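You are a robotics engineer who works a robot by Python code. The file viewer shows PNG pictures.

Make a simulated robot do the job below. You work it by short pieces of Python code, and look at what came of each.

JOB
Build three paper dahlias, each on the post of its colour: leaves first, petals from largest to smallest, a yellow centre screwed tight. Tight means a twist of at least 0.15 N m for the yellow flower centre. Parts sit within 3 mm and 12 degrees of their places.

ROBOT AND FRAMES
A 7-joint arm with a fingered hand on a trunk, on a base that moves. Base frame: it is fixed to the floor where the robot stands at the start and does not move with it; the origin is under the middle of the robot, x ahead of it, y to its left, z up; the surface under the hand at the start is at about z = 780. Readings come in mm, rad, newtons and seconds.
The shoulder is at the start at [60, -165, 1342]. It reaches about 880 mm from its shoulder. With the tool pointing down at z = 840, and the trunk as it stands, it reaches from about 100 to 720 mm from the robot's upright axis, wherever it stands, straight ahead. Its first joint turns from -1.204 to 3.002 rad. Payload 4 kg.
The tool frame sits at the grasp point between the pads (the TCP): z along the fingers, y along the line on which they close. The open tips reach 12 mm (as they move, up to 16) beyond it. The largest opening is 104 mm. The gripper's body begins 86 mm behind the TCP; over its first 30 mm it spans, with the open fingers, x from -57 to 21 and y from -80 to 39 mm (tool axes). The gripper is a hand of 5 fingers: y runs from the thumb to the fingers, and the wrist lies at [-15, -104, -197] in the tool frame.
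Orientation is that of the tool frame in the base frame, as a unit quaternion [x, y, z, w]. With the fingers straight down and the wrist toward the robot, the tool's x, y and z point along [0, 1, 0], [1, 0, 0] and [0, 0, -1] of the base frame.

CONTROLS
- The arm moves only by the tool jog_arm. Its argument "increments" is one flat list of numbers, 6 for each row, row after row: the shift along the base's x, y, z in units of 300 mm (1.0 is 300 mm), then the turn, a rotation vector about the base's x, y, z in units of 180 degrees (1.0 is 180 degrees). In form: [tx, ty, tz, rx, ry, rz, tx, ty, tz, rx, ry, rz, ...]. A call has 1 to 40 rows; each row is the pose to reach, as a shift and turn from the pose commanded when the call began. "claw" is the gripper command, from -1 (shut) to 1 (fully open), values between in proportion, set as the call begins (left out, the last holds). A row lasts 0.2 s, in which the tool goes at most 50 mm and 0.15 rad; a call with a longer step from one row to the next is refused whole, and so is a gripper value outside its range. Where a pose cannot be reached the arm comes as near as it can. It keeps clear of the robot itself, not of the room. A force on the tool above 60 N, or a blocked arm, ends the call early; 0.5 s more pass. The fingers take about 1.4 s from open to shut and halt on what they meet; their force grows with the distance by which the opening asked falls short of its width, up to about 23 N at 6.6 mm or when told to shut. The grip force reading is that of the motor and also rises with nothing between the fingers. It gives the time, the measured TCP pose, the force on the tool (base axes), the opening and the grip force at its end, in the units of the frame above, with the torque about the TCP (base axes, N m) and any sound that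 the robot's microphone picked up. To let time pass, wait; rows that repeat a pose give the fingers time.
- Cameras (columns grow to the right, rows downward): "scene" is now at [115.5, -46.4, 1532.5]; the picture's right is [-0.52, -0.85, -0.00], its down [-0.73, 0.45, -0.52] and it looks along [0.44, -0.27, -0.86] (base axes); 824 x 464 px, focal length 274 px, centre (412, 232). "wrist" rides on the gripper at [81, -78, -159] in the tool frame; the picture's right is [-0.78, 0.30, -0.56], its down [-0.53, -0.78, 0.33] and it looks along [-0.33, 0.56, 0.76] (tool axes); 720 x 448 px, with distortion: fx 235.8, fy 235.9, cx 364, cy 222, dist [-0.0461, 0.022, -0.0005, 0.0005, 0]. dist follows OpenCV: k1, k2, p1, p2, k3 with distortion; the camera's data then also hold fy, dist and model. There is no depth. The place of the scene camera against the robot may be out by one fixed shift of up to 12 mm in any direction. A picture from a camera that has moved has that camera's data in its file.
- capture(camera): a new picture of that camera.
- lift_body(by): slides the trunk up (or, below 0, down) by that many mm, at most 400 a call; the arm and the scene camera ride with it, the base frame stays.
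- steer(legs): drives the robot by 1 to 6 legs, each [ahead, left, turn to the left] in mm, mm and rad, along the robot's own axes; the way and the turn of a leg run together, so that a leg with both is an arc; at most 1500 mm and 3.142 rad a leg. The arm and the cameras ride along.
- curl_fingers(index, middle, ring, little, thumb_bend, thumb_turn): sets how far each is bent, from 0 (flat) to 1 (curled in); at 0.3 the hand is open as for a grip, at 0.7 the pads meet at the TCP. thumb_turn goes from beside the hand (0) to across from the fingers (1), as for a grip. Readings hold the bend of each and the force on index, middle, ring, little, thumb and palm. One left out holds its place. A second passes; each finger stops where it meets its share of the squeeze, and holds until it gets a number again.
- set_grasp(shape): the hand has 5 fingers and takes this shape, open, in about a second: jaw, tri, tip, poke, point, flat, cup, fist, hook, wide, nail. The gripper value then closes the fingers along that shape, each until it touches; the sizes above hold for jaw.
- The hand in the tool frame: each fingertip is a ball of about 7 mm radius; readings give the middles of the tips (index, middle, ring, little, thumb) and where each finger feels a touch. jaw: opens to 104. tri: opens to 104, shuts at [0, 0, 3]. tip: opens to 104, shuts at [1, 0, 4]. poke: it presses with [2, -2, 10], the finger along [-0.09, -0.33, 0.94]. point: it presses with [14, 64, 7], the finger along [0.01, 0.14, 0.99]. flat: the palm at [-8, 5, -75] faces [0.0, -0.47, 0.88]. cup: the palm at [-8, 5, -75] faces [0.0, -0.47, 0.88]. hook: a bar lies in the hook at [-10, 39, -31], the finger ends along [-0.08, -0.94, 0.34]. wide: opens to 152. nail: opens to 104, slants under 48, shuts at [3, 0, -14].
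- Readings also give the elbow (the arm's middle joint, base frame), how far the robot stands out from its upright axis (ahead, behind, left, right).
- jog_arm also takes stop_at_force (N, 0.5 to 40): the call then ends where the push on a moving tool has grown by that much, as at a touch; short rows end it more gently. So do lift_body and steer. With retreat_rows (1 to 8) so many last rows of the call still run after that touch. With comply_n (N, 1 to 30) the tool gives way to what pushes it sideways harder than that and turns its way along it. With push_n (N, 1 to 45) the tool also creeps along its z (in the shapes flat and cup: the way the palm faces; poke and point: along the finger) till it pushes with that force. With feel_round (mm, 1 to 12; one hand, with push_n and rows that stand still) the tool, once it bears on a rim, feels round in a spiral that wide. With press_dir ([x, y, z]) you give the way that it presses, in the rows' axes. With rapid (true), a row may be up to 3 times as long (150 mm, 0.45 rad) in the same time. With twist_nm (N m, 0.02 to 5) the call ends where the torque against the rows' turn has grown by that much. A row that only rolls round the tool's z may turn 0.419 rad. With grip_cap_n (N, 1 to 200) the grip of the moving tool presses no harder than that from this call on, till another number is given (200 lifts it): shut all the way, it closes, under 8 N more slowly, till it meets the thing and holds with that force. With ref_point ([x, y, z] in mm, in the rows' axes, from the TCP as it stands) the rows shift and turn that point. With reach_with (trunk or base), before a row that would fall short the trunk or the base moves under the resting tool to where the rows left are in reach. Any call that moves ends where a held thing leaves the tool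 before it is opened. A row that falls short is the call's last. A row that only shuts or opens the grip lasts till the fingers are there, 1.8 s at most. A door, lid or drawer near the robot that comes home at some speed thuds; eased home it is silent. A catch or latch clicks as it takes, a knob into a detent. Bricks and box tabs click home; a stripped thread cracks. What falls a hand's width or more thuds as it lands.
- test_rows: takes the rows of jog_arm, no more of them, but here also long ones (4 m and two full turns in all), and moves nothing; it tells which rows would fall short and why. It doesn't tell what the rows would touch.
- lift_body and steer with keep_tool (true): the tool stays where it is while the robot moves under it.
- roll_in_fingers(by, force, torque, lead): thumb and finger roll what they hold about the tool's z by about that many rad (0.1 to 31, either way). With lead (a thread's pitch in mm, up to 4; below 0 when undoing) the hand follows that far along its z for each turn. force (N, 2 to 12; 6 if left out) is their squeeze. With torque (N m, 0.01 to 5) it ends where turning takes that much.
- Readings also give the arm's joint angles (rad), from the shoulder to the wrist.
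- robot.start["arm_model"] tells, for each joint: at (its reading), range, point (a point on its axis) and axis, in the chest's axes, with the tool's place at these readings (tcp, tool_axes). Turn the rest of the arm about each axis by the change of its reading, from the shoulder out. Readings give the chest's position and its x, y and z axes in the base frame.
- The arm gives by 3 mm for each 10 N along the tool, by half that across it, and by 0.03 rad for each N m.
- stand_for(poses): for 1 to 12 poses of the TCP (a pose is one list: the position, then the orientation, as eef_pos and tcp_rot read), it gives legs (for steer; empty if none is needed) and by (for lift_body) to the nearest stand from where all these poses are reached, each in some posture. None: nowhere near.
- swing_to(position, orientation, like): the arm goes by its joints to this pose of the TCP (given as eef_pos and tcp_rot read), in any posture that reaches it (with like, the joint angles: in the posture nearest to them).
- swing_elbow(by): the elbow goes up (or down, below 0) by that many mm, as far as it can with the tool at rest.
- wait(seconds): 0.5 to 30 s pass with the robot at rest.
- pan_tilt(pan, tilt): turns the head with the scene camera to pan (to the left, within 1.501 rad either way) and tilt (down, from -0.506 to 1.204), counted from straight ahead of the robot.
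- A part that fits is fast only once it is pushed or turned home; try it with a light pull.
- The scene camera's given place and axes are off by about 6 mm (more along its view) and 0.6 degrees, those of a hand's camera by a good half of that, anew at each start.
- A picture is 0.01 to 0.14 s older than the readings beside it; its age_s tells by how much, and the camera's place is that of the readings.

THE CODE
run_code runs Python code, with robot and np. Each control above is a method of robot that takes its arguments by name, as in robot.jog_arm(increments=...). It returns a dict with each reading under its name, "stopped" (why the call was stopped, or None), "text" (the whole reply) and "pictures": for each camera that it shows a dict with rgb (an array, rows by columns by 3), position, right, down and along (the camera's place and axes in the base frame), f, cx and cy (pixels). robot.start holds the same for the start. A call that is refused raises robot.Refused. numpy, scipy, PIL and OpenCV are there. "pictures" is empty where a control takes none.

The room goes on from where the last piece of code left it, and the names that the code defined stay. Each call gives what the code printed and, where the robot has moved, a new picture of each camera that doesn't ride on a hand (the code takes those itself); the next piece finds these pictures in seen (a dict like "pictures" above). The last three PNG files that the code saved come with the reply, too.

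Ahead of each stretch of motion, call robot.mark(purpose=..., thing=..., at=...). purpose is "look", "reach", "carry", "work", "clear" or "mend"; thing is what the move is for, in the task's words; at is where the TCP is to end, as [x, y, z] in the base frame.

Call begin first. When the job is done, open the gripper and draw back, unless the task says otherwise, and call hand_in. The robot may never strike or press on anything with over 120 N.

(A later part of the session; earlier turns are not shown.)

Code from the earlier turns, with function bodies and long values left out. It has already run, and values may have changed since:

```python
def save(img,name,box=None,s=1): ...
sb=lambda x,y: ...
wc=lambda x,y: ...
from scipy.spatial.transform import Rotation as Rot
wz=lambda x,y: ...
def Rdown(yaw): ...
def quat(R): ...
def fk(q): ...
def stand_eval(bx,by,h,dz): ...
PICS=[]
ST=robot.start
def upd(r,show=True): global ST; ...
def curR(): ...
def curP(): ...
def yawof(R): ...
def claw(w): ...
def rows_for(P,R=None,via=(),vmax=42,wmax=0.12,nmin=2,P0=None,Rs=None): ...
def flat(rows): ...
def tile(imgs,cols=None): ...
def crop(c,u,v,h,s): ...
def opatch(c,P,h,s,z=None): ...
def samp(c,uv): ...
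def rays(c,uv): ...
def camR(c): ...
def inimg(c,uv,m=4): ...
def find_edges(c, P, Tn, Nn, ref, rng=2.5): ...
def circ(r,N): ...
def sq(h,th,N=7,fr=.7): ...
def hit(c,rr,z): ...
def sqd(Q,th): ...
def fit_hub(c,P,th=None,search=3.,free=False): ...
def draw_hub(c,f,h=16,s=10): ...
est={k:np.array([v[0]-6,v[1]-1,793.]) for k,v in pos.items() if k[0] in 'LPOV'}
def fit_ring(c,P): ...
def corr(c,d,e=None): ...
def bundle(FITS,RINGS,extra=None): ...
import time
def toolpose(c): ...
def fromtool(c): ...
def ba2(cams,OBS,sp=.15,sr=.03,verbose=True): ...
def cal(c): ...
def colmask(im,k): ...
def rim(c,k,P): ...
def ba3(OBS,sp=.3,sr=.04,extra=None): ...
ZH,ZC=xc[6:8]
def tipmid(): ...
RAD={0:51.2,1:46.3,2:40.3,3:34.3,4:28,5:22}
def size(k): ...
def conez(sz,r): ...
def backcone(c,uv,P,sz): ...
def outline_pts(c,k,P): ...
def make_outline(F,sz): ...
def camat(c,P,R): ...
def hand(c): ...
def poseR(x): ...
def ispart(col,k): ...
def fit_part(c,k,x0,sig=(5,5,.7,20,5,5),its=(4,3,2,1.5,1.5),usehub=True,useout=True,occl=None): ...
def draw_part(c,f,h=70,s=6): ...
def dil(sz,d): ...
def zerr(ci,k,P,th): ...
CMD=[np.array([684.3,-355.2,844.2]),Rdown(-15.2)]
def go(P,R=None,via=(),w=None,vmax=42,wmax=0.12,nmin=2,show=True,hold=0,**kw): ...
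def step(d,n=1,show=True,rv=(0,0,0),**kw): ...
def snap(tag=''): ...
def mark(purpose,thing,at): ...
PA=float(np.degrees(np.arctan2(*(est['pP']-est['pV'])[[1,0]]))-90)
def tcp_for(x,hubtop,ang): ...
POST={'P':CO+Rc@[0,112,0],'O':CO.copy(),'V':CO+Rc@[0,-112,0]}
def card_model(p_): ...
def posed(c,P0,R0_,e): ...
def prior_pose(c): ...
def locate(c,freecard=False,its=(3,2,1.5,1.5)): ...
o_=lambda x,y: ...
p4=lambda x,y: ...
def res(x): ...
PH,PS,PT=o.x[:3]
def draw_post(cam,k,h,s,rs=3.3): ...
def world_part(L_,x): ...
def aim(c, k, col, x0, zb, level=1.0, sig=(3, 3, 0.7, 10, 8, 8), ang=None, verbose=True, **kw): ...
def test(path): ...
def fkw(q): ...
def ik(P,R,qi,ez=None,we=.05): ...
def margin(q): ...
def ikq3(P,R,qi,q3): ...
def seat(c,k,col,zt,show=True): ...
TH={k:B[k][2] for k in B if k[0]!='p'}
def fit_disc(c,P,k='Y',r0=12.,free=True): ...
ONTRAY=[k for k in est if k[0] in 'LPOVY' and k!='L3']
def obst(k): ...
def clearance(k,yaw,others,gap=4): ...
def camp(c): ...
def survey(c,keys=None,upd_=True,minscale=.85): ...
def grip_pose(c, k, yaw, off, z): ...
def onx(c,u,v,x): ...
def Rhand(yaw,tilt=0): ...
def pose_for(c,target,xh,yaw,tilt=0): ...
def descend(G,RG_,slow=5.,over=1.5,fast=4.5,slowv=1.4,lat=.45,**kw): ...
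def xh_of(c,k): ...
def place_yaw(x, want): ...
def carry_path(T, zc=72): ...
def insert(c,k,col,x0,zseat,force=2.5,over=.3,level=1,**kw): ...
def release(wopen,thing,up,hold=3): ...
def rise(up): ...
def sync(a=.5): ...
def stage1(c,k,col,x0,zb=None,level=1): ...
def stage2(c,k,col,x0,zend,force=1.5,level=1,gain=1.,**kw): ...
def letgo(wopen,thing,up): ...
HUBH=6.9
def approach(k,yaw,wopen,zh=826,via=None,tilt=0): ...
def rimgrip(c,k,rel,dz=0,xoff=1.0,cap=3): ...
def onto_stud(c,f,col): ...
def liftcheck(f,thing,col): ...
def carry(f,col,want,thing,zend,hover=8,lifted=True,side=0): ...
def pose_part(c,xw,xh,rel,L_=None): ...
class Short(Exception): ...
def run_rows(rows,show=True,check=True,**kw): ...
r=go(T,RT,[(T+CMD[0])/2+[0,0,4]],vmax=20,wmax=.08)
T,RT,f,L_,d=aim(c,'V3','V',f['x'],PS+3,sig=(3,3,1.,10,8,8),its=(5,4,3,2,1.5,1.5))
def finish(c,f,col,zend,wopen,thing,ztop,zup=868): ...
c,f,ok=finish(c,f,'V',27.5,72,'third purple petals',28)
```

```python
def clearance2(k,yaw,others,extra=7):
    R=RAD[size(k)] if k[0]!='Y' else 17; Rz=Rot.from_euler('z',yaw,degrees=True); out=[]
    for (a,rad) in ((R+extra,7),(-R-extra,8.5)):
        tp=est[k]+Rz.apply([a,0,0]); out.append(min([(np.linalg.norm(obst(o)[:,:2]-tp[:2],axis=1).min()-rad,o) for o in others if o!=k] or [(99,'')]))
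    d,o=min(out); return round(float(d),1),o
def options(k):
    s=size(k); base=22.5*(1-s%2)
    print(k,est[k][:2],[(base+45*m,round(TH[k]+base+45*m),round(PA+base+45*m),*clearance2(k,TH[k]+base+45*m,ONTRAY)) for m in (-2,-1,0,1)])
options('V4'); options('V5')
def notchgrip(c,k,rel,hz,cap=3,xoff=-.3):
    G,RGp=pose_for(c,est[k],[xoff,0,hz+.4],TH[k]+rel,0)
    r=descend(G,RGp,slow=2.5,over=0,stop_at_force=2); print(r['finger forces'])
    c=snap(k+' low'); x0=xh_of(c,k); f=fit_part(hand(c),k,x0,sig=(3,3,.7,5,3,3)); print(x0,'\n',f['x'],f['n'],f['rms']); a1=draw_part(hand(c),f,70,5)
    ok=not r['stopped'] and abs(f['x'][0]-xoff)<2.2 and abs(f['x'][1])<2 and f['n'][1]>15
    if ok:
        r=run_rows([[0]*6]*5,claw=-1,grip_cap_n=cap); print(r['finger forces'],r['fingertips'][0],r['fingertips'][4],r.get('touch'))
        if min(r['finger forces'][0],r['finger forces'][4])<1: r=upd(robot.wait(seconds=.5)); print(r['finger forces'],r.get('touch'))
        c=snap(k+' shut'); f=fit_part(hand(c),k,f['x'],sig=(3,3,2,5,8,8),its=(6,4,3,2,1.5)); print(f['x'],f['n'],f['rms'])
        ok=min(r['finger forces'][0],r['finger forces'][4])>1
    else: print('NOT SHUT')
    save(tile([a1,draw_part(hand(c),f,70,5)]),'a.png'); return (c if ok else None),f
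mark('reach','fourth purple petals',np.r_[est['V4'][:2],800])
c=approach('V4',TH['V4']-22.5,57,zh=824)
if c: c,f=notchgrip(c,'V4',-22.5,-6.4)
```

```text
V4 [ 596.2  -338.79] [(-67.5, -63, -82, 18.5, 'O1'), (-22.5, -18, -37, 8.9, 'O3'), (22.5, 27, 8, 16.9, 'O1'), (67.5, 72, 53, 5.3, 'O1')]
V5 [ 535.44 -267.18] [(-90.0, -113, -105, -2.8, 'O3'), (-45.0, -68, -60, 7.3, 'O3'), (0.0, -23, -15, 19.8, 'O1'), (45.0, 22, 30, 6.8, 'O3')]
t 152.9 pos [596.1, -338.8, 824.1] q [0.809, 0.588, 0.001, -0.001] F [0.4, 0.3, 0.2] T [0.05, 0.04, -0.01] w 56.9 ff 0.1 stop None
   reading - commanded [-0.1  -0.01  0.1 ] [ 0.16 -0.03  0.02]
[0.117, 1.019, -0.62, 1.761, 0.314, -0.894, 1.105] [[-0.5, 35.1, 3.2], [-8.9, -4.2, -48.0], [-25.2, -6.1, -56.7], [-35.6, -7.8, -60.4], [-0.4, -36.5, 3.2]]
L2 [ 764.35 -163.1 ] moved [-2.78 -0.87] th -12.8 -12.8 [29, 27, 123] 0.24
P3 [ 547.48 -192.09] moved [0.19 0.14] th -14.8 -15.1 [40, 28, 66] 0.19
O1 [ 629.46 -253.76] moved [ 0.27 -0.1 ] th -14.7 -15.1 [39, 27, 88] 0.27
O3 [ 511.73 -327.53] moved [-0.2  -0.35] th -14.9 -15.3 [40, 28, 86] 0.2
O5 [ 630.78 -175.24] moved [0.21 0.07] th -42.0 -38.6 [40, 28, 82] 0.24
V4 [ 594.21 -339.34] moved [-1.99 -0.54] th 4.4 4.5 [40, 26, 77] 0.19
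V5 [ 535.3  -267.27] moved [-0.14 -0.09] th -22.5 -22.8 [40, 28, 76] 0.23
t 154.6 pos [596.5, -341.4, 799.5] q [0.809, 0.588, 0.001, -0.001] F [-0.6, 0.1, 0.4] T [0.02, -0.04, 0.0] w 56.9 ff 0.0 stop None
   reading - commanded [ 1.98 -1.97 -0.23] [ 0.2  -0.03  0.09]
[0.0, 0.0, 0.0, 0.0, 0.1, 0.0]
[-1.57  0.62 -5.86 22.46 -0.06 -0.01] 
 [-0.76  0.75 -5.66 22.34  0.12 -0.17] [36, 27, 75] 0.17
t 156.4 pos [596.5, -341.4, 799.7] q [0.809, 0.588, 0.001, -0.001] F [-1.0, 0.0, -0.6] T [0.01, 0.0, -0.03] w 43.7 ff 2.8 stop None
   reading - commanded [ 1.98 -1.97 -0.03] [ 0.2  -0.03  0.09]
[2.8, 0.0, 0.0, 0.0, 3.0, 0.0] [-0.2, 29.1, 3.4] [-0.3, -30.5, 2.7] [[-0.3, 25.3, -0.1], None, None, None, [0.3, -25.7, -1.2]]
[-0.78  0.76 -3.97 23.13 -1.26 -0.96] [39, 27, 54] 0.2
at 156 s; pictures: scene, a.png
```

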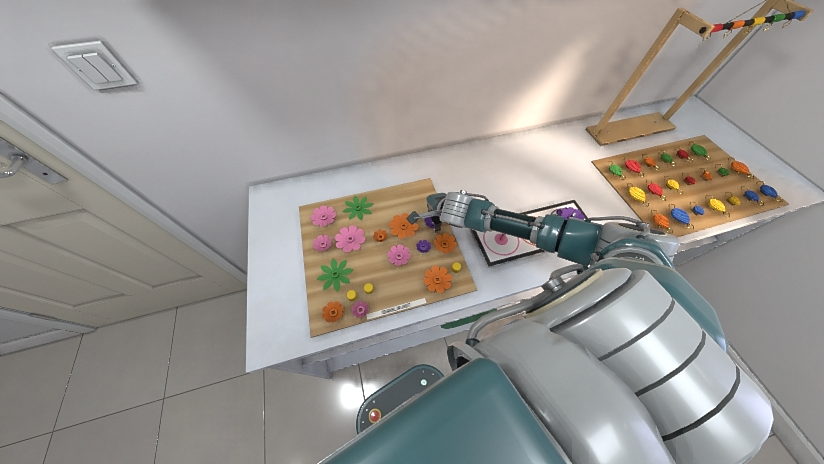

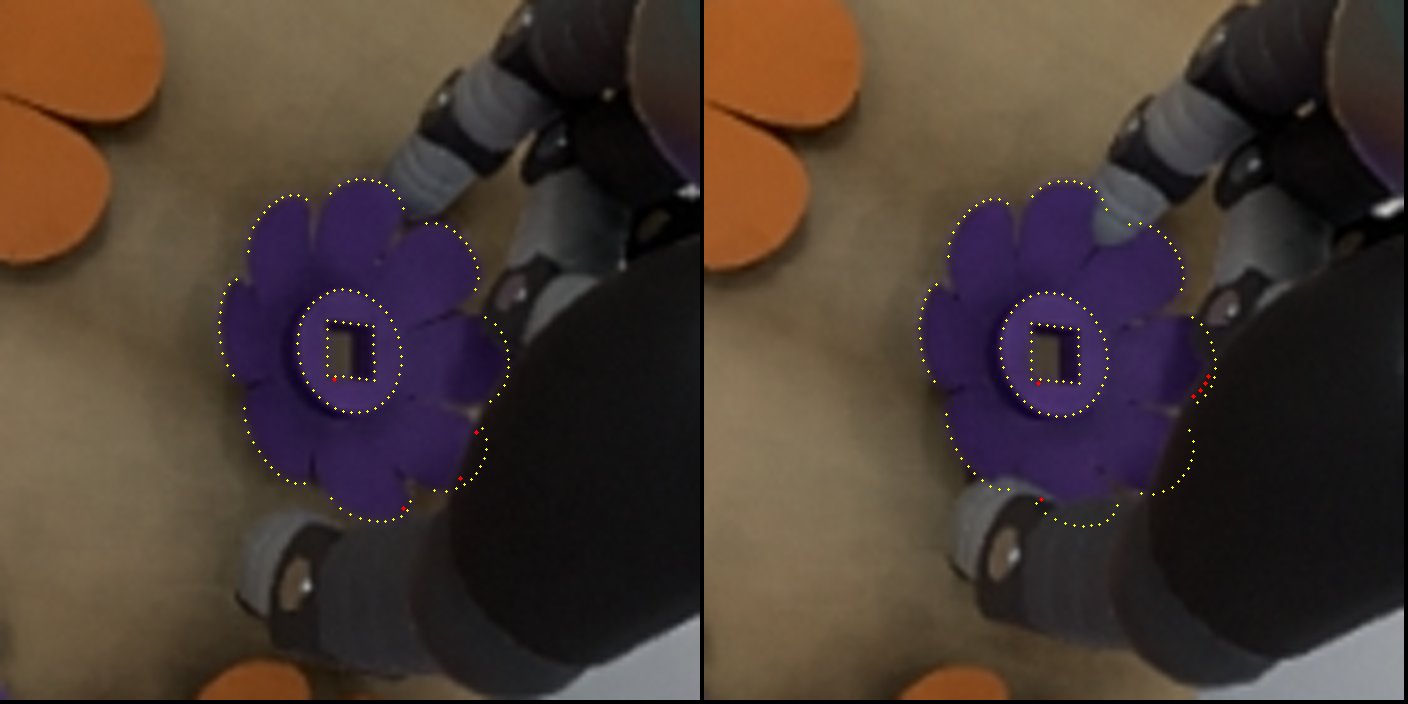

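```python
c,f=carry(f,'V',-45,'fourth purple petals to the purple post',35,lifted=False)
if c: c,f=onto_stud(c,f,'V')
```

```text
t 160.8 pos [381.0, -699.8, 863.4] q [0.899, 0.438, 0.006, -0.011] F [-0.1, 0.8, -0.7] T [-0.02, -0.01, -0.03] w 42.9 ff 3.0 stop None
   reading - commanded [-0.87 -0.98 -2.56] [-0.15 -0.05  0.05]
[1.395, 1.738, -2.351, 1.283, -0.826, 0.056, 2.824] [2.5, 0.1, 0.0, 0.0, 2.6, 0.1]
in hand [-0.7   0.72 -2.93 22.6  -1.56 -0.71] [39, 26, 46] 0.2 card [96, 82, 26, 75] 0.113 [-1.38 -1.16 -0.43  0.14 -0.1  -0.16] 
 underside-post [-2.02 -2.   59.36] turn -0.6 tilt [0.25 0.05]
t 163.3 pos [384.2, -696.2, 848.7] q [0.897, 0.441, 0.006, -0.011] F [0.4, -0.9, -0.3] T [0.03, -0.03, 0.01] w 42.9 ff 3.1 stop None
   reading - commanded [0.76 1.19 0.95] [-0.06  0.22 -0.21]
in hand [-0.87  0.88 -2.43 22.44 -1.58 -0.89] [40, 20, 48] 0.21 card [95, 82, 24, 75] 0.114 [-0.63 -0.    0.95  0.19 -0.02 -0.24] 
 underside-post [ 1.32  2.11 45.44] turn -0.4 tilt [0.07 0.14]
CHECK
at 163 s; pictures: scene, a.png, b.png
```

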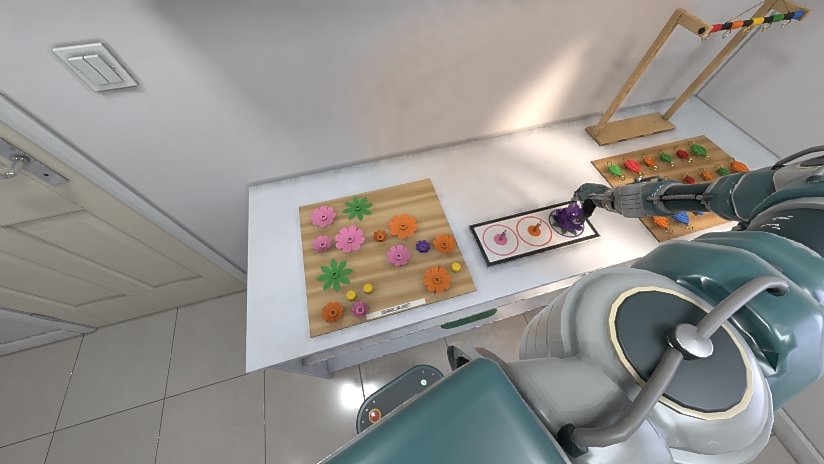

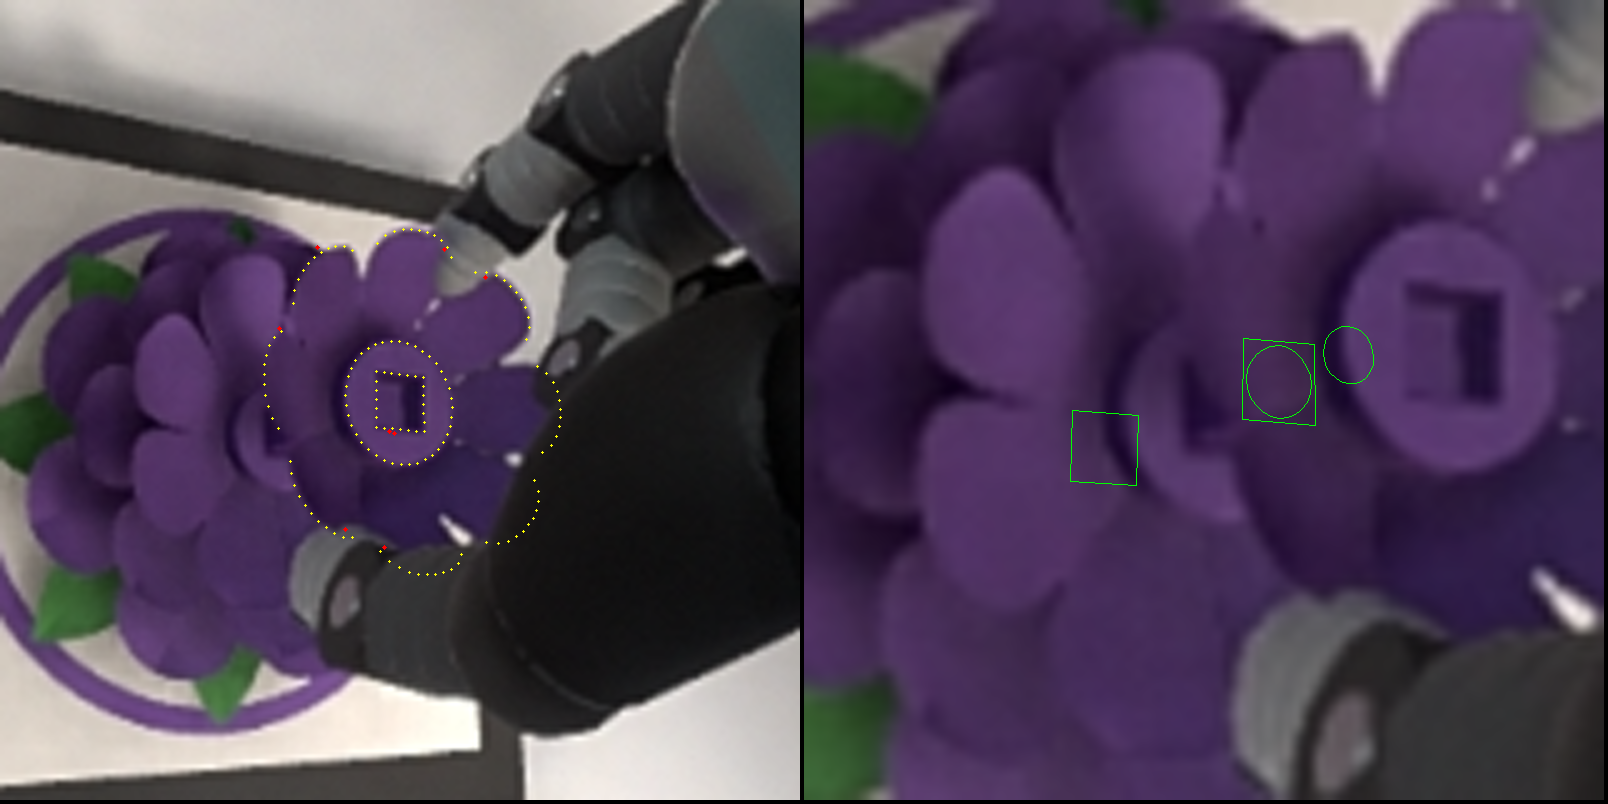

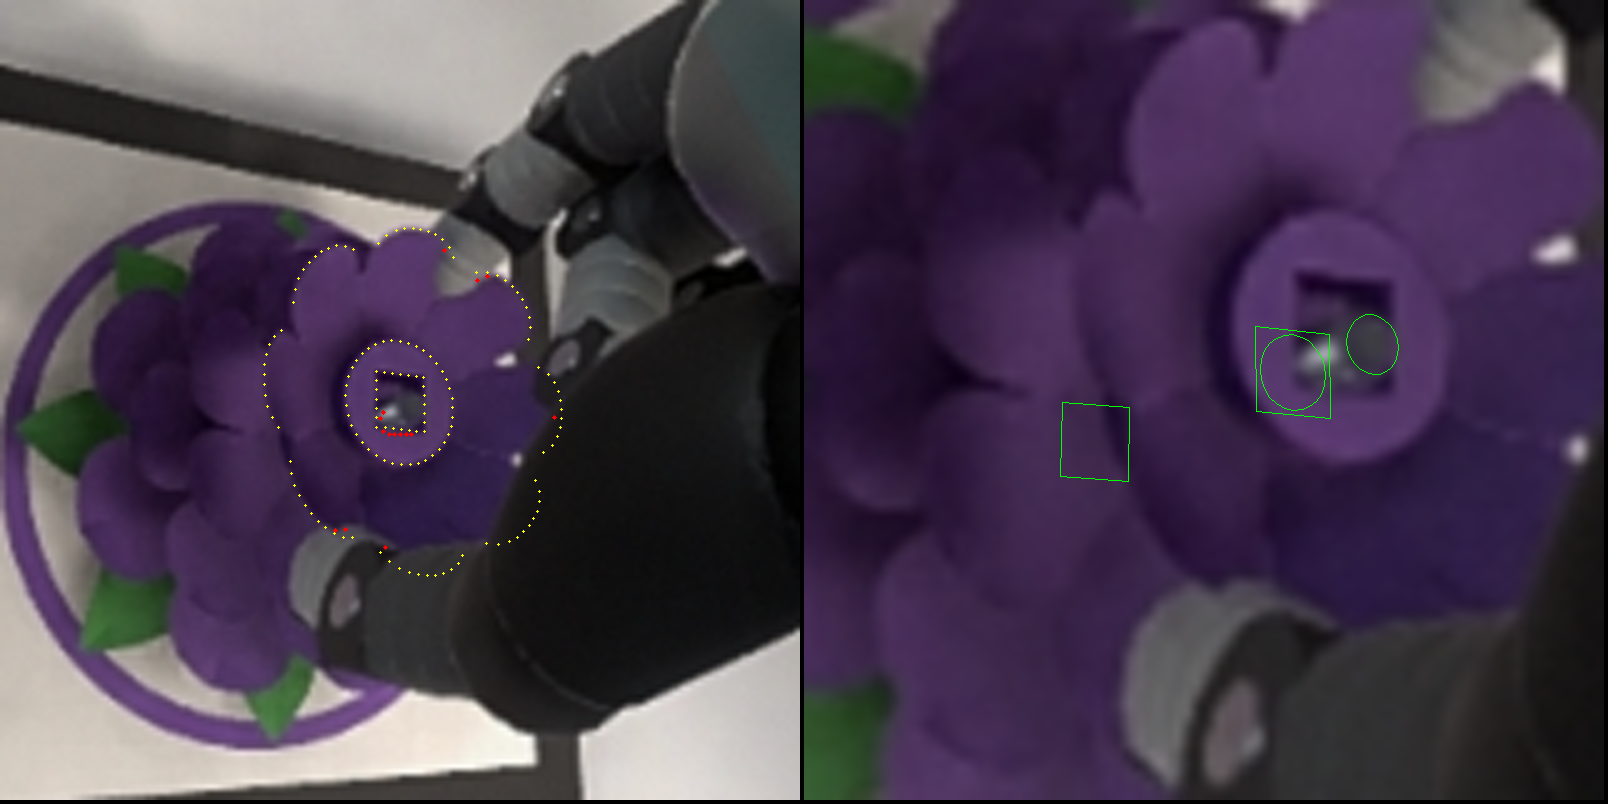

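```python
_snap=snap
def snap(tag='',settle=.7):
    if settle: time.sleep(settle)
    return _snap(tag)
c=snap('V4 on stud b'); T,RT,f,L_,d=aim(c,'V4','V',f['x'],PS+1)
c,f,ok=finish(c,f,'V',35.3,53,'fourth purple petals',35)
```

```text
in hand [-0.99  0.98 -2.23 22.48 -1.48 -0.83] [40, 20, 48] 0.21 card [94, 82, 24, 75] 0.113 [-0.63 -0.    0.95  0.18 -0.02 -0.24] 
 underside-post [ 1.28  2.28 45.64] turn -0.3 tilt [0.05 0.03]
t 166.2 pos [382.8, -698.3, 838.5] q [0.895, 0.445, 0.006, -0.012] F [-1.1, 0.8, 1.1] T [-0.02, -0.01, -0.06] w 42.9 ff 3.1 stop stopped in row 8: the force on the tool changed by as much as was asked; the commanded pose now lies on the row's line, as far along as the tool got
   reading - commanded [ 0.63  1.44 -0.01] [ 0.08  0.32 -0.01]
underside now about 36.5 aimed 35.3 [1.457, 1.641, -2.555, 1.208, 0.993, 0.096, 1.105] [3.4, 0.0, 0.0, 0.0, 4.1, 0.0]
in hand [-2.    1.69 -1.23 22.98  1.14 -0.93] [37, 20, 42] 0.19 card [94, 80, 24, 74] 0.11 [-0.34 -0.47  1.37  0.24 -0.01 -0.14] 
 underside-post [ 0.05  0.99 37.38] turn 0.6 tilt [-1.61 -2.08]
NOT ON THE SQUARE
at 166 s; pictures: scene, b.png
```

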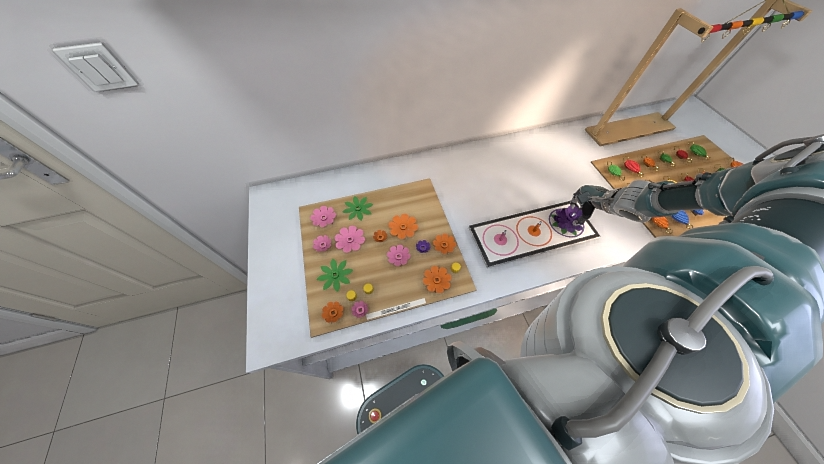

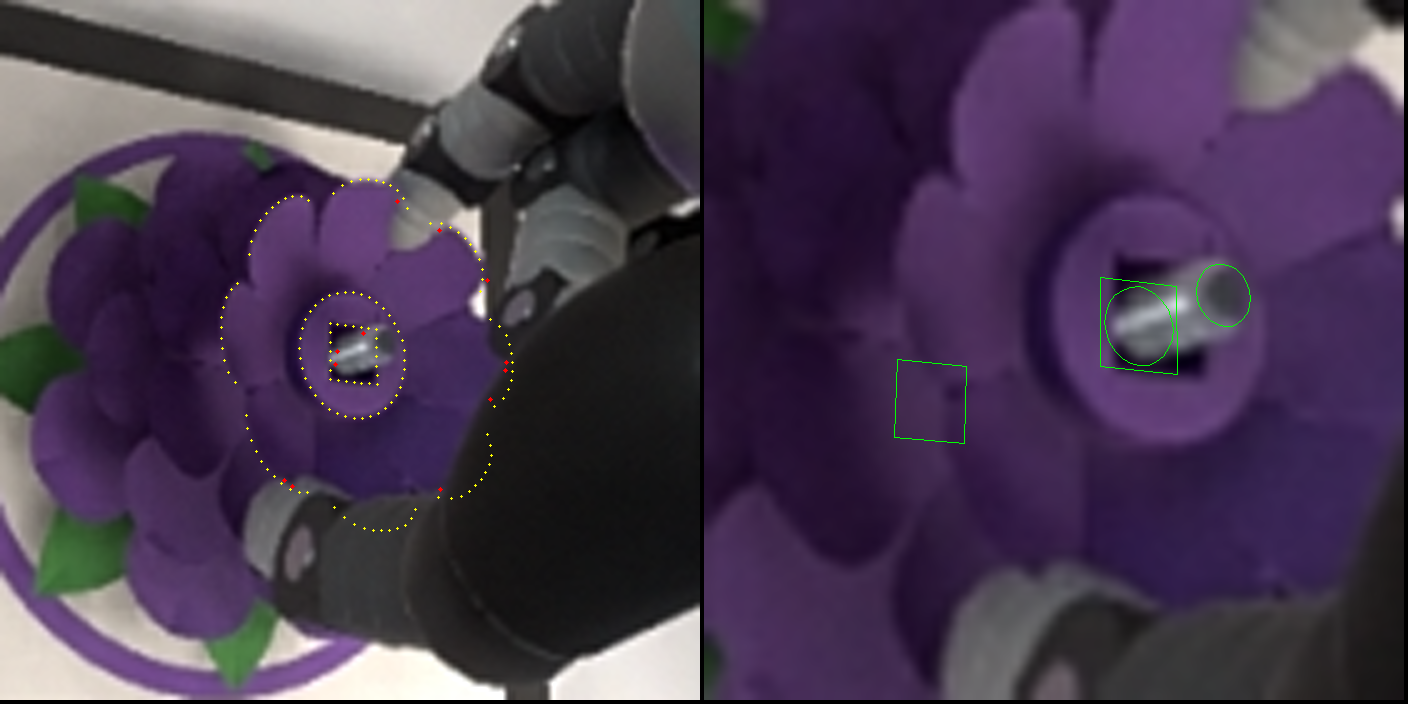

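```python
def let_and_check(k,col,wopen,thing,ztop,zup=868):
    mark('clear',thing,np.r_[CMD[0][:2],zup])
    r=run_rows([[0]*6],claw=claw(wopen),grip_cap_n=200); print(r['finger forces'],r['fingertips'][0],r['fingertips'][4])
    c=snap(k+' let go'); f1,L_=seat(c,k,col,ztop); a1=draw_part(L_['cam'],f1,60,6)
    r=rise(zup-CMD[0][2]); print(r['joint angles'])
    if k in ONTRAY: ONTRAY.remove(k)
    c=snap(k+' placed'); f3,L_=seat(c,k,col,ztop); save(tile([a1,draw_part(L_['cam'],f3,60,6)]),'b.png'); return c,f3
c,f=let_and_check('V4','V',52,'fourth purple petals',35)
```

```text
t 167.7 pos [382.6, -698.4, 839.0] q [0.895, 0.445, 0.006, -0.012] F [0.4, -0.1, -0.5] T [-0.02, 0.05, -0.02] w 53.4 ff 0.0 stop None
   reading - commanded [0.43 1.34 0.49] [ 0.08  0.32 -0.01]
[0.0, 0.0, 0.0, 0.1, 0.0, 0.0] [-0.2, 33.8, 4.1] [-0.6, -33.8, 2.6]
seat V4 [-0.84  0.93 36.76  0.42  0.63  0.01] [31, 16, 58] 0.21
t 169.3 pos [382.3, -697.2, 869.7] q [0.895, 0.445, 0.006, -0.012] F [1.0, 0.2, -0.6] T [0.0, 0.04, 0.01] w 52.7 ff 0.0 stop None
   reading - commanded [0.13 2.54 1.7 ] [ 0.08  0.32 -0.01]
[0.97, 1.707, -2.018, 1.293, 0.579, 0.058, 1.496]
seat V4 [-1.01  1.49 38.66  0.79  0.99  0.95] [31, 18, 56] 0.19
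at 169 s; pictures: scene, b.png
```

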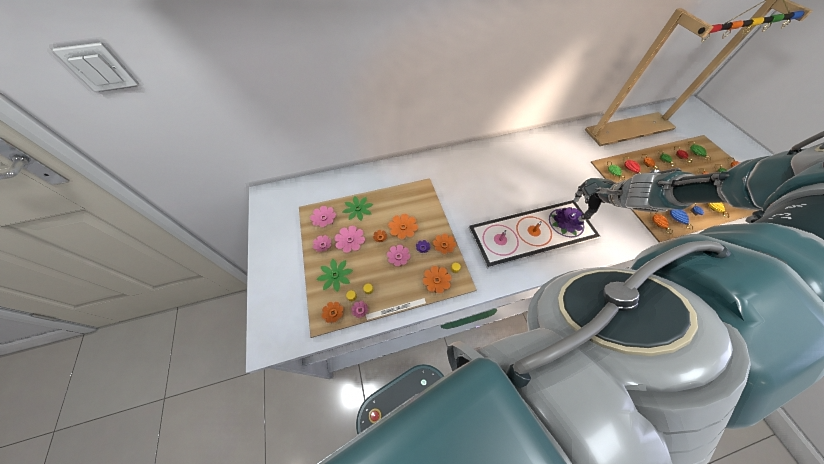

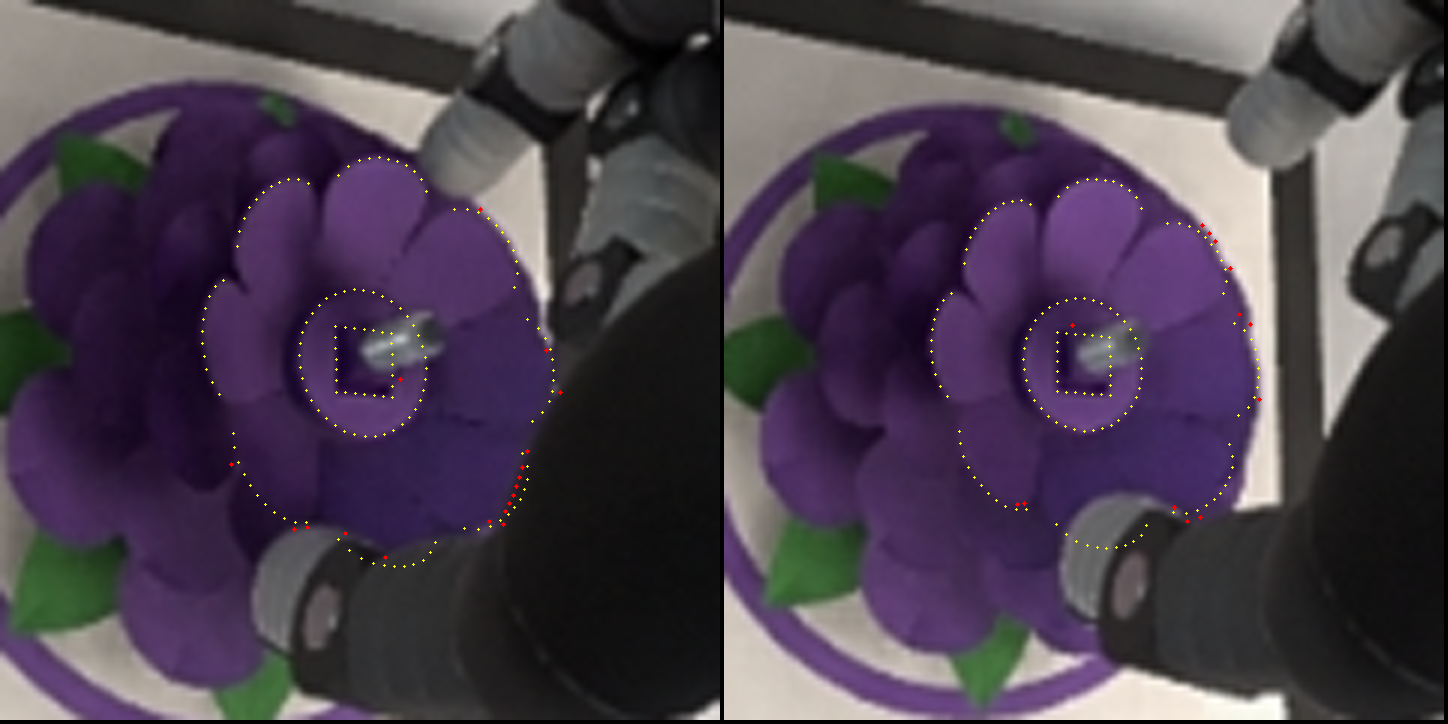

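```python
mark('reach','smallest purple petals',np.r_[est['V5'][:2],800])
c=approach('V5',TH['V5']-45,45,zh=824)
if c: c,f=notchgrip(c,'V5',-45,-6.9,cap=2.5)
```

```text
t 173.6 pos [536.1, -267.5, 824.6] q [0.981, 0.193, -0.002, -0.001] F [0.5, -0.1, 0.6] T [-0.01, 0.0, 0.02] w 45.1 ff 0.0 stop None
   reading - commanded [ 0.8  -0.23  0.6 ] [ 0.07  0.25 -0.22]
[1.168, 0.876, -2.04, 1.899, 0.588, -1.504, 2.594] [[-0.6, 28.7, 4.8], [-8.8, -2.9, -47.0], [-24.8, -6.9, -54.1], [-35.8, -8.1, -62.5], [0.0, -30.3, 2.8]]
P3 [ 549.26 -190.57] moved [1.77 1.52] th -14.8 -14.8 [40, 28, 87] 0.19
O1 [ 631.31 -252.39] moved [1.85 1.36] th -14.8 -14.7 [40, 28, 85] 0.27
O2 [ 430.89 -246.99] moved [0.24 0.82] th -20.2 -21.2 [35, 19, 77] 0.31
O5 [ 632.9  -173.63] moved [2.13 1.61] th -42.3 -42.0 [40, 28, 75] 0.24
V5 [ 537.09 -266.17] moved [1.79 1.1 ] th -23.2 -22.5 [40, 28, 79] 0.21
t 175.3 pos [536.6, -266.4, 800.4] q [0.982, 0.19, 0.002, 0.002] F [-0.1, 0.2, -0.6] T [0.01, -0.01, 0.0] w 45.1 ff 0.0 stop None
   reading - commanded [-0.4  -0.01  0.29] [-0.16 -0.21  0.03]
[0.1, 0.0, 0.0, 0.0, 0.0, 0.0]
[-0.12  0.34 -6.5  44.93 -0.12  0.15] 
 [-0.91  1.19 -5.08 45.11 -0.59  0.41] [40, 28, 88] 0.2
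t 176.8 pos [536.8, -266.5, 800.7] q [0.982, 0.188, 0.002, 0.002] F [-0.7, 1.0, 0.0] T [0.0, -0.03, -0.01] w 37.6 ff 2.8 stop None
   reading - commanded [-0.2  -0.11  0.59] [-0.16 -0.21 -0.2 ]
[2.1, 0.0, 0.0, 0.0, 2.1, 0.1] [-0.7, 24.9, 3.9] [0.2, -25.7, 2.9] [[-0.7, 20.5, 1.5], None, None, None, [0.3, -19.9, 0.4]]
[-0.8   0.74 -4.53 44.48 -0.04  0.95] [39, 28, 73] 0.22
at 177 s; pictures: scene, a.png
```

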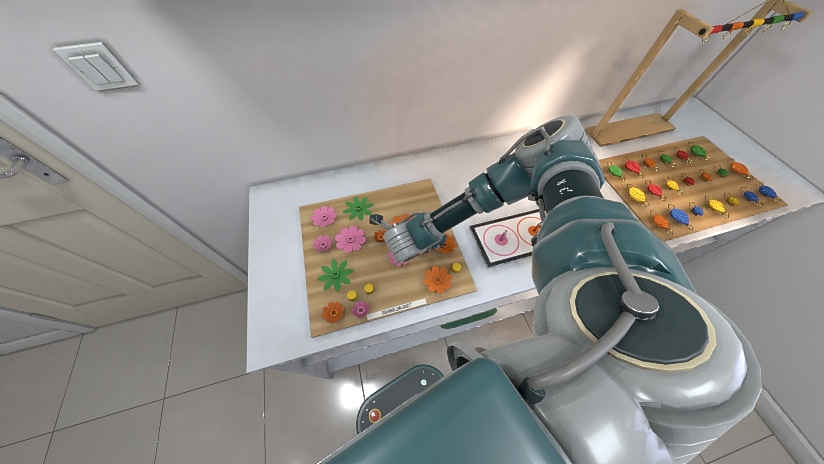

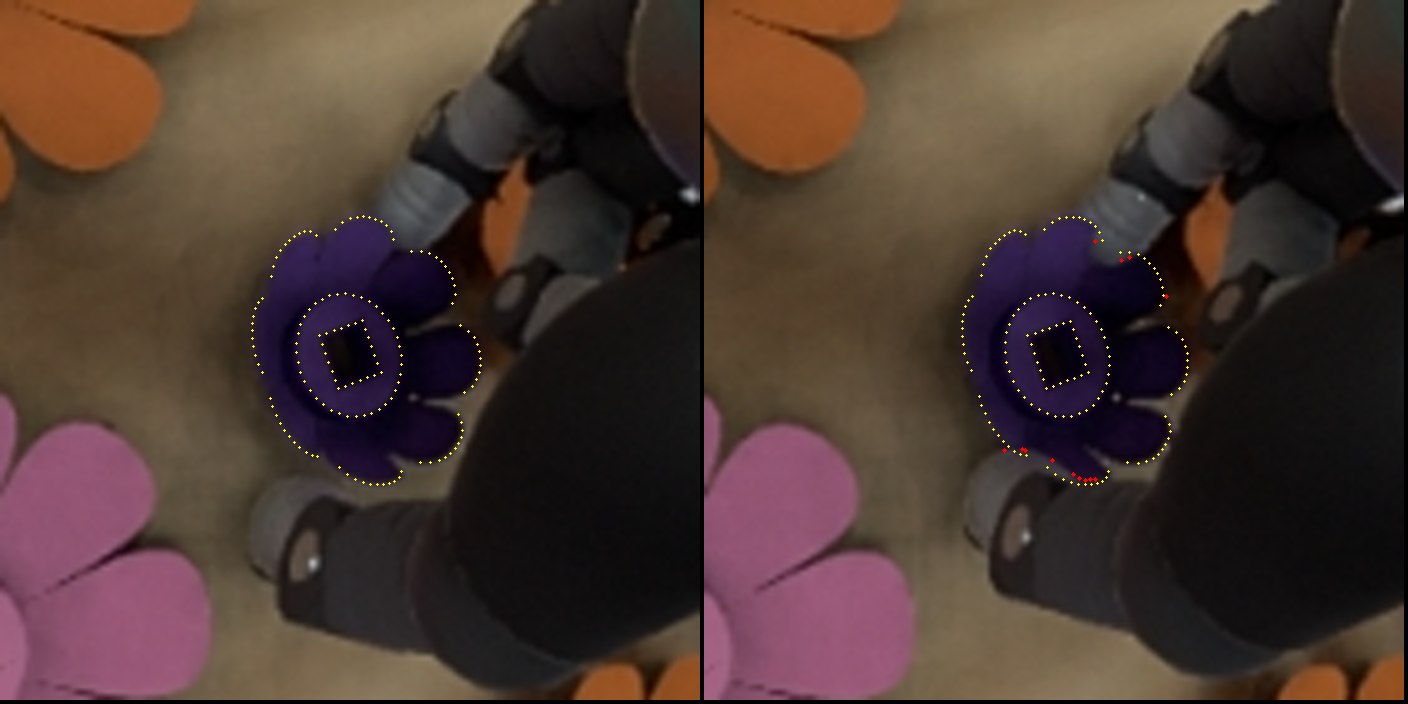

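```python
def zerr2(c_,k):
    cc=camp(c_); h=fit_hub(cc,est0[k],search=3); f_=fit_part(cc,k,[*h['P'],h['th'],0,0],sig=(5,5,10,20,.5,.5),its=(2,1.5,1.5)); return round(float(f_['x'][2]-ZH),1)
est0={k:v.copy() for k,v in est.items()}
byt=lambda t:[p_ for p_ in PICS if p_['tag']==t][-1]
sets={5:[('over V5','V5'),('V5 low','V5'),('over V4','V5'),('over V4','O5'),('over V5','O5'),('over V1','P5')],
4:[('over V4','V4'),('V4 low','V4'),('over V2','P4'),('over V1','O4'),('over V3','V4')],
3:[('over V4','O3'),('over V4','P3'),('over V5','P3'),('V5 low','P3'),('V3 low','V3')],
2:[('over V2','V2'),('V2 low','V2'),('over V1','V2'),('over V2 c','V2')],
1:[('over V4','O1'),('over V5','O1'),('over V2','P1'),('V1 low','V1'),('V4 low','O1')],
0:[('over V2','L1'),('over V1','L1'),('over V3','L2')]}
DIL={0:.25,1:0,2:.1,3:.27,4:.25,5:.2}
for s_,ls in sets.items():
    e0=[zerr2(byt(t),k) for t,k in ls]; dil(s_,DIL[s_]+.2); e1=[zerr2(byt(t),k) for t,k in ls]
    m0,m1=np.median(e0),np.median(e1); DIL[s_]+=.2*m0/(m0-m1); dil(s_,DIL[s_]); print(s_,e0,e1,round(DIL[s_],2))
c=snap('V5 shut b',0); f=fit_part(hand(c),'V5',[-.3,.3,-5.6,44.5,0,1],sig=(1,1,1,5,8,8)); print(f['x'],f['n'])
```

```text
5 [2.3, 1.6, 1.8, 1.0, 1.8, 1.9] [0.5, -0.0, -0.0, -1.0, -0.1, 0.1] 0.4
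4 [0.4, 0.3, 0.4, -0.1, 0.1] [-1.1, -1.0, -1.1, -1.6, -1.4] 0.29
3 [0.6, 0.4, 1.2, 1.2, 0.8] [-0.6, -0.9, -0.1, 0.1, -0.2] 0.43
2 [-0.1, -0.3, -0.9, -0.4] [-1.1, -1.0, -2.0, -1.4] 0.02
1 [-0.6, -0.5, -0.4, -1.0, -0.6] [-1.6, -1.4, -1.4, -1.8, -1.4] -0.15
0 [1.0, 0.4, -0.0] [-0.6, -1.5, -1.5] 0.29
[-0.19  0.08 -5.89 44.52  0.05  0.76] [40, 28, 71]
at 177 s; pictures: none, as the robot has not moved
```

```python
SIG=[.35,.35,1.2,10,8,8]
_aim=aim
def aim(c,k,col,x0,zb,level=1.,sig=None,**kw): return _aim(c,k,col,x0,zb,level=level,sig=SIG,**kw)
c,f=carry(f,'V',-45,'smallest purple petals to the purple post',38,lifted=False)
if c: c,f=onto_stud(c,f,'V')
```

```text
t 181.6 pos [381.2, -697.0, 868.5] q [0.965, 0.263, 0.001, 0.009] F [-0.8, -0.1, 0.1] T [0.0, 0.01, 0.04] w 36.3 ff 2.7 stop None
   reading - commanded [-0.51  0.77  0.59] [-0.29 -0.04 -0.02]
[1.094, 1.724, -2.059, 1.442, 0.461, -0.358, 1.873] [1.9, 0.0, 0.0, 0.0, 2.0, 0.0]
in hand [-0.66 -0.06 -5.33 46.75  1.96 -0.11] [40, 28, 66] 0.22 card [91, 75, 25, 67] 0.125 [-0.85 -1.02  0.59 -0.06 -0.1  -0.02] 
 underside-post [-1.32 -0.14 62.27] turn 2.2 tilt [-2.21  0.05]
t 183.2 pos [384.4, -698.3, 847.9] q [0.969, 0.246, -0.017, 0.003] F [-0.5, -0.7, 0.2] T [-0.01, -0.01, 0.04] w 35.2 ff 2.7 stop None
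   reading - commanded [ 1.18 -0.98 -0.51] [-0.03 -0.05  0.23]
in hand [-0.71  0.19 -5.3  45.23  0.51 -0.  ] [40, 24, 53] 0.24 card [89, 73, 24, 62] 0.117 [-0.68 -0.38  0.71  0.05 -0.24 -0.  ] 
 underside-post [ 0.95  0.03 42.22] turn -1.4 tilt [1.14 0.51]
at 183 s; pictures: scene, a.png, b.png
```

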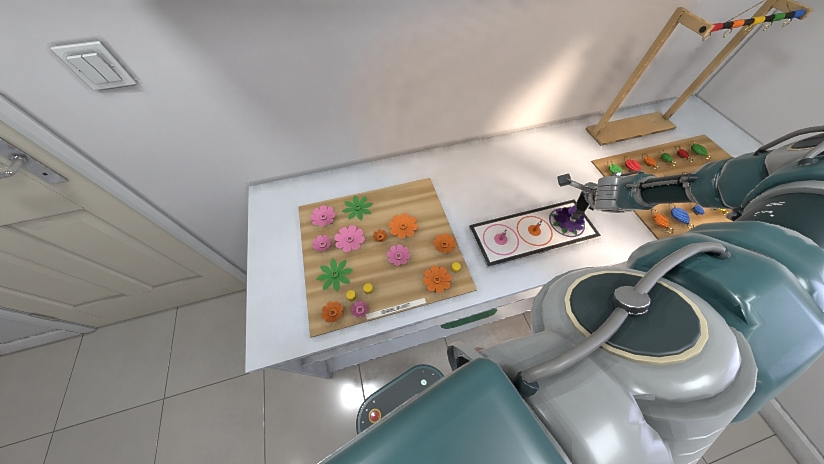

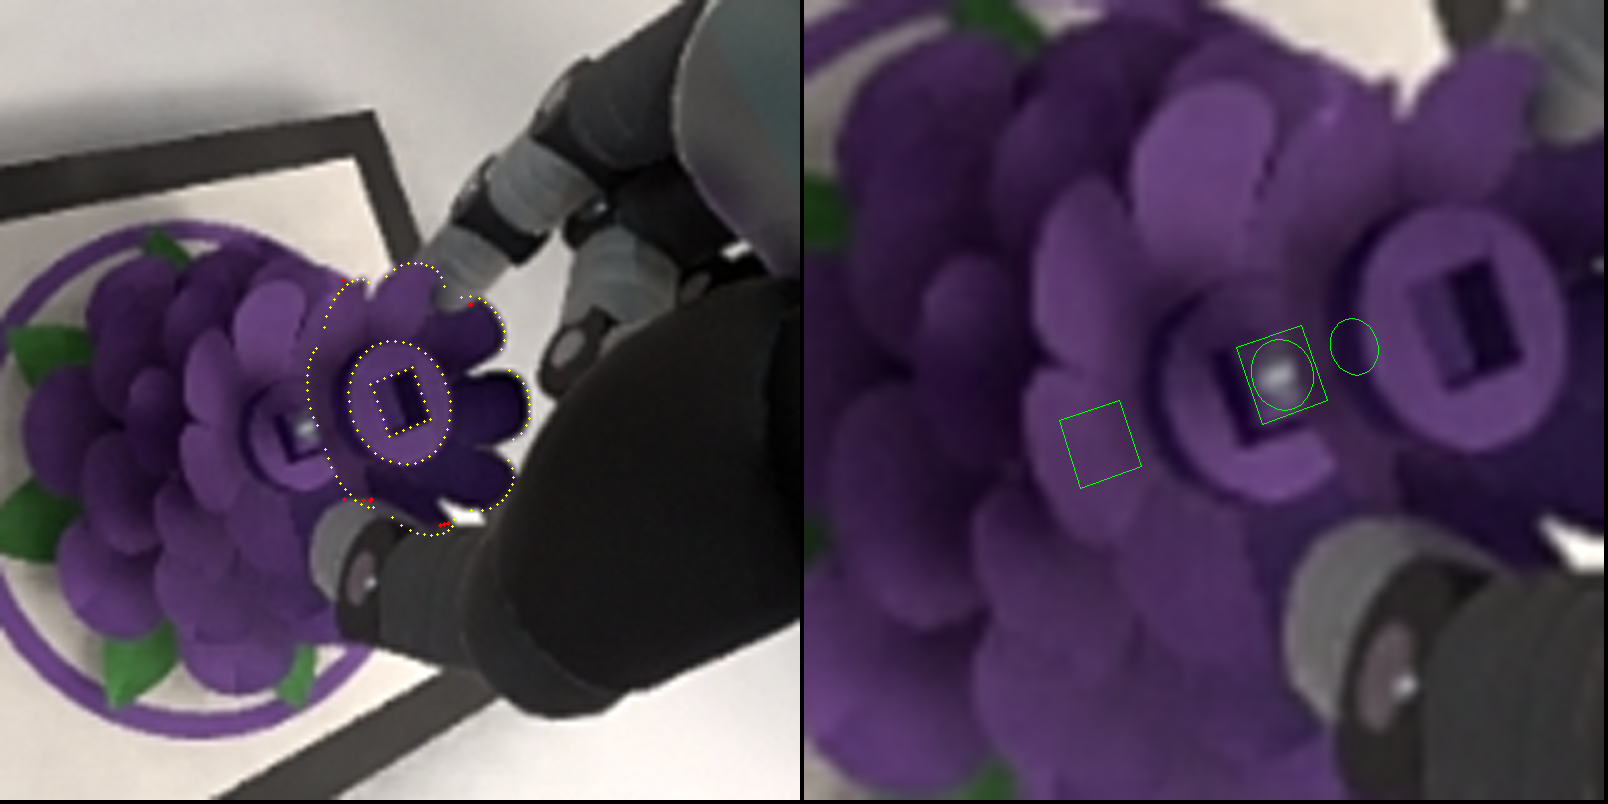

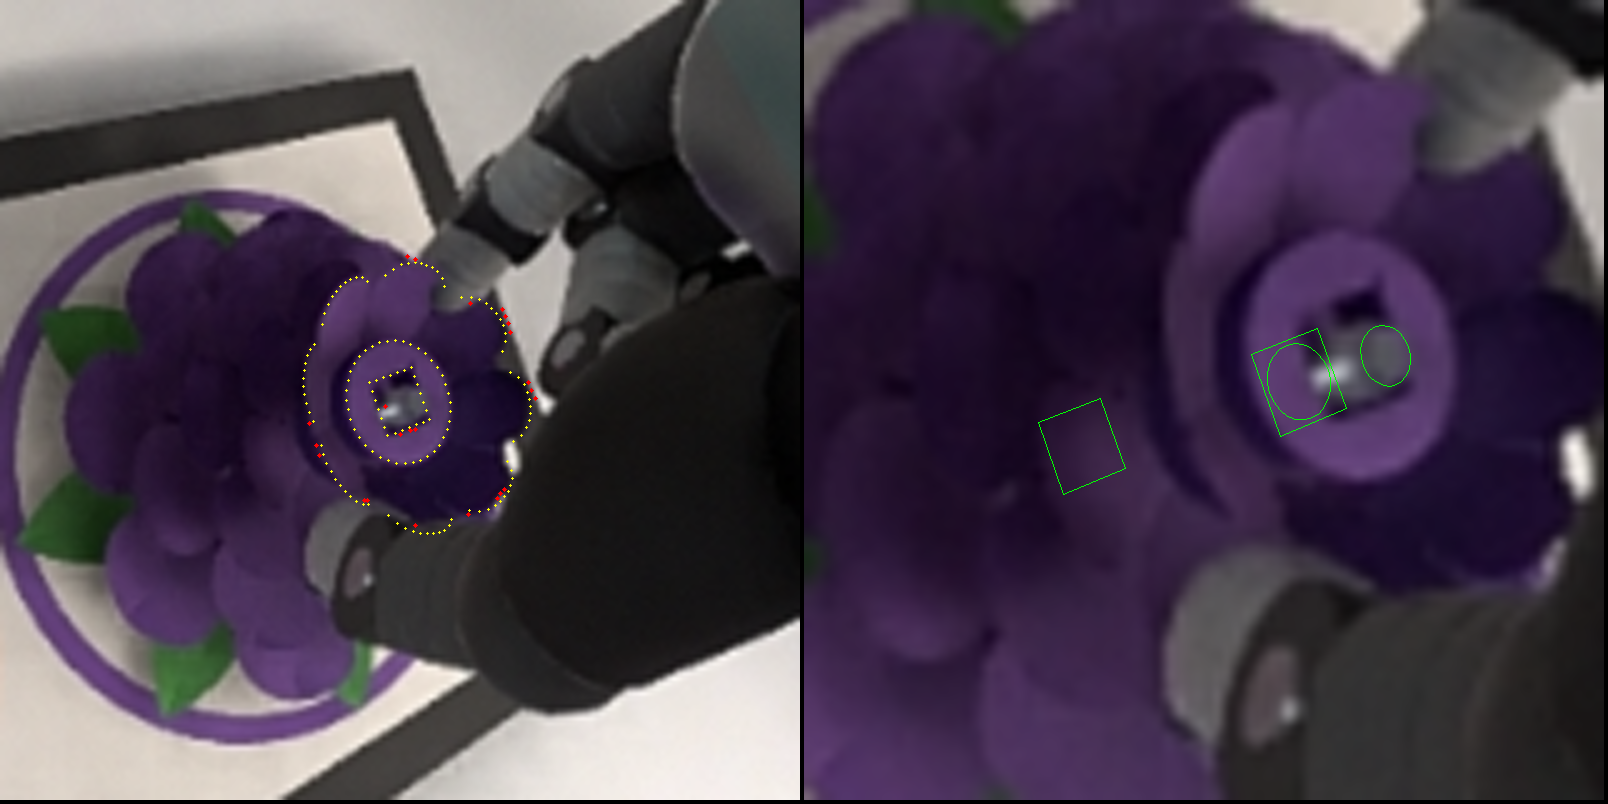

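```python
r=stage2(c,'V5','V',f['x'],37.3,force=2,gain=.8)
c=snap('V5 inserted'); T,RT,f2,L_,d=aim(c,'V5','V',f['x'],37,level=0,its=(5,4,3,2,1.5)); print(r.get('touch'))
save(tile([draw_part(hand(c),f2,60,6),draw_post(L_['cam'],'V',35,10)]),'b.png')
```

```text
t 184.6 pos [382.4, -696.6, 846.3] q [0.967, 0.256, -0.008, -0.001] F [0.0, -0.4, 0.8] T [0.01, 0.03, -0.01] w 34.1 ff 2.4 stop stopped in row 4: the force on the tool changed by as much as was asked; the commanded pose now lies on the row's line, as far along as the tool got
   reading - commanded [0.14 0.91 0.01] [0.2  0.14 0.  ]
underside now about 40.3 aimed 37.3 [1.052, 1.655, -2.077, 1.381, 0.464, -0.34, 1.937] [2.2, 0.1, 0.0, 0.1, 2.1, 0.0]
in hand [-0.6   0.23 -2.22 43.9   0.02 -1.19] [40, 28, 50] 0.22 card [89, 73, 24, 64] 0.116 [-0.94 -0.99  0.85  0.2  -0.15 -0.25] 
 underside-post [-0.47  0.09 43.58] turn -1.7 tilt [0.09 1.05]
[[0.2, 22.0, 2.4], None, None, None, [-1.0, -19.1, 0.7]]
at 185 s; pictures: scene, b.png
```

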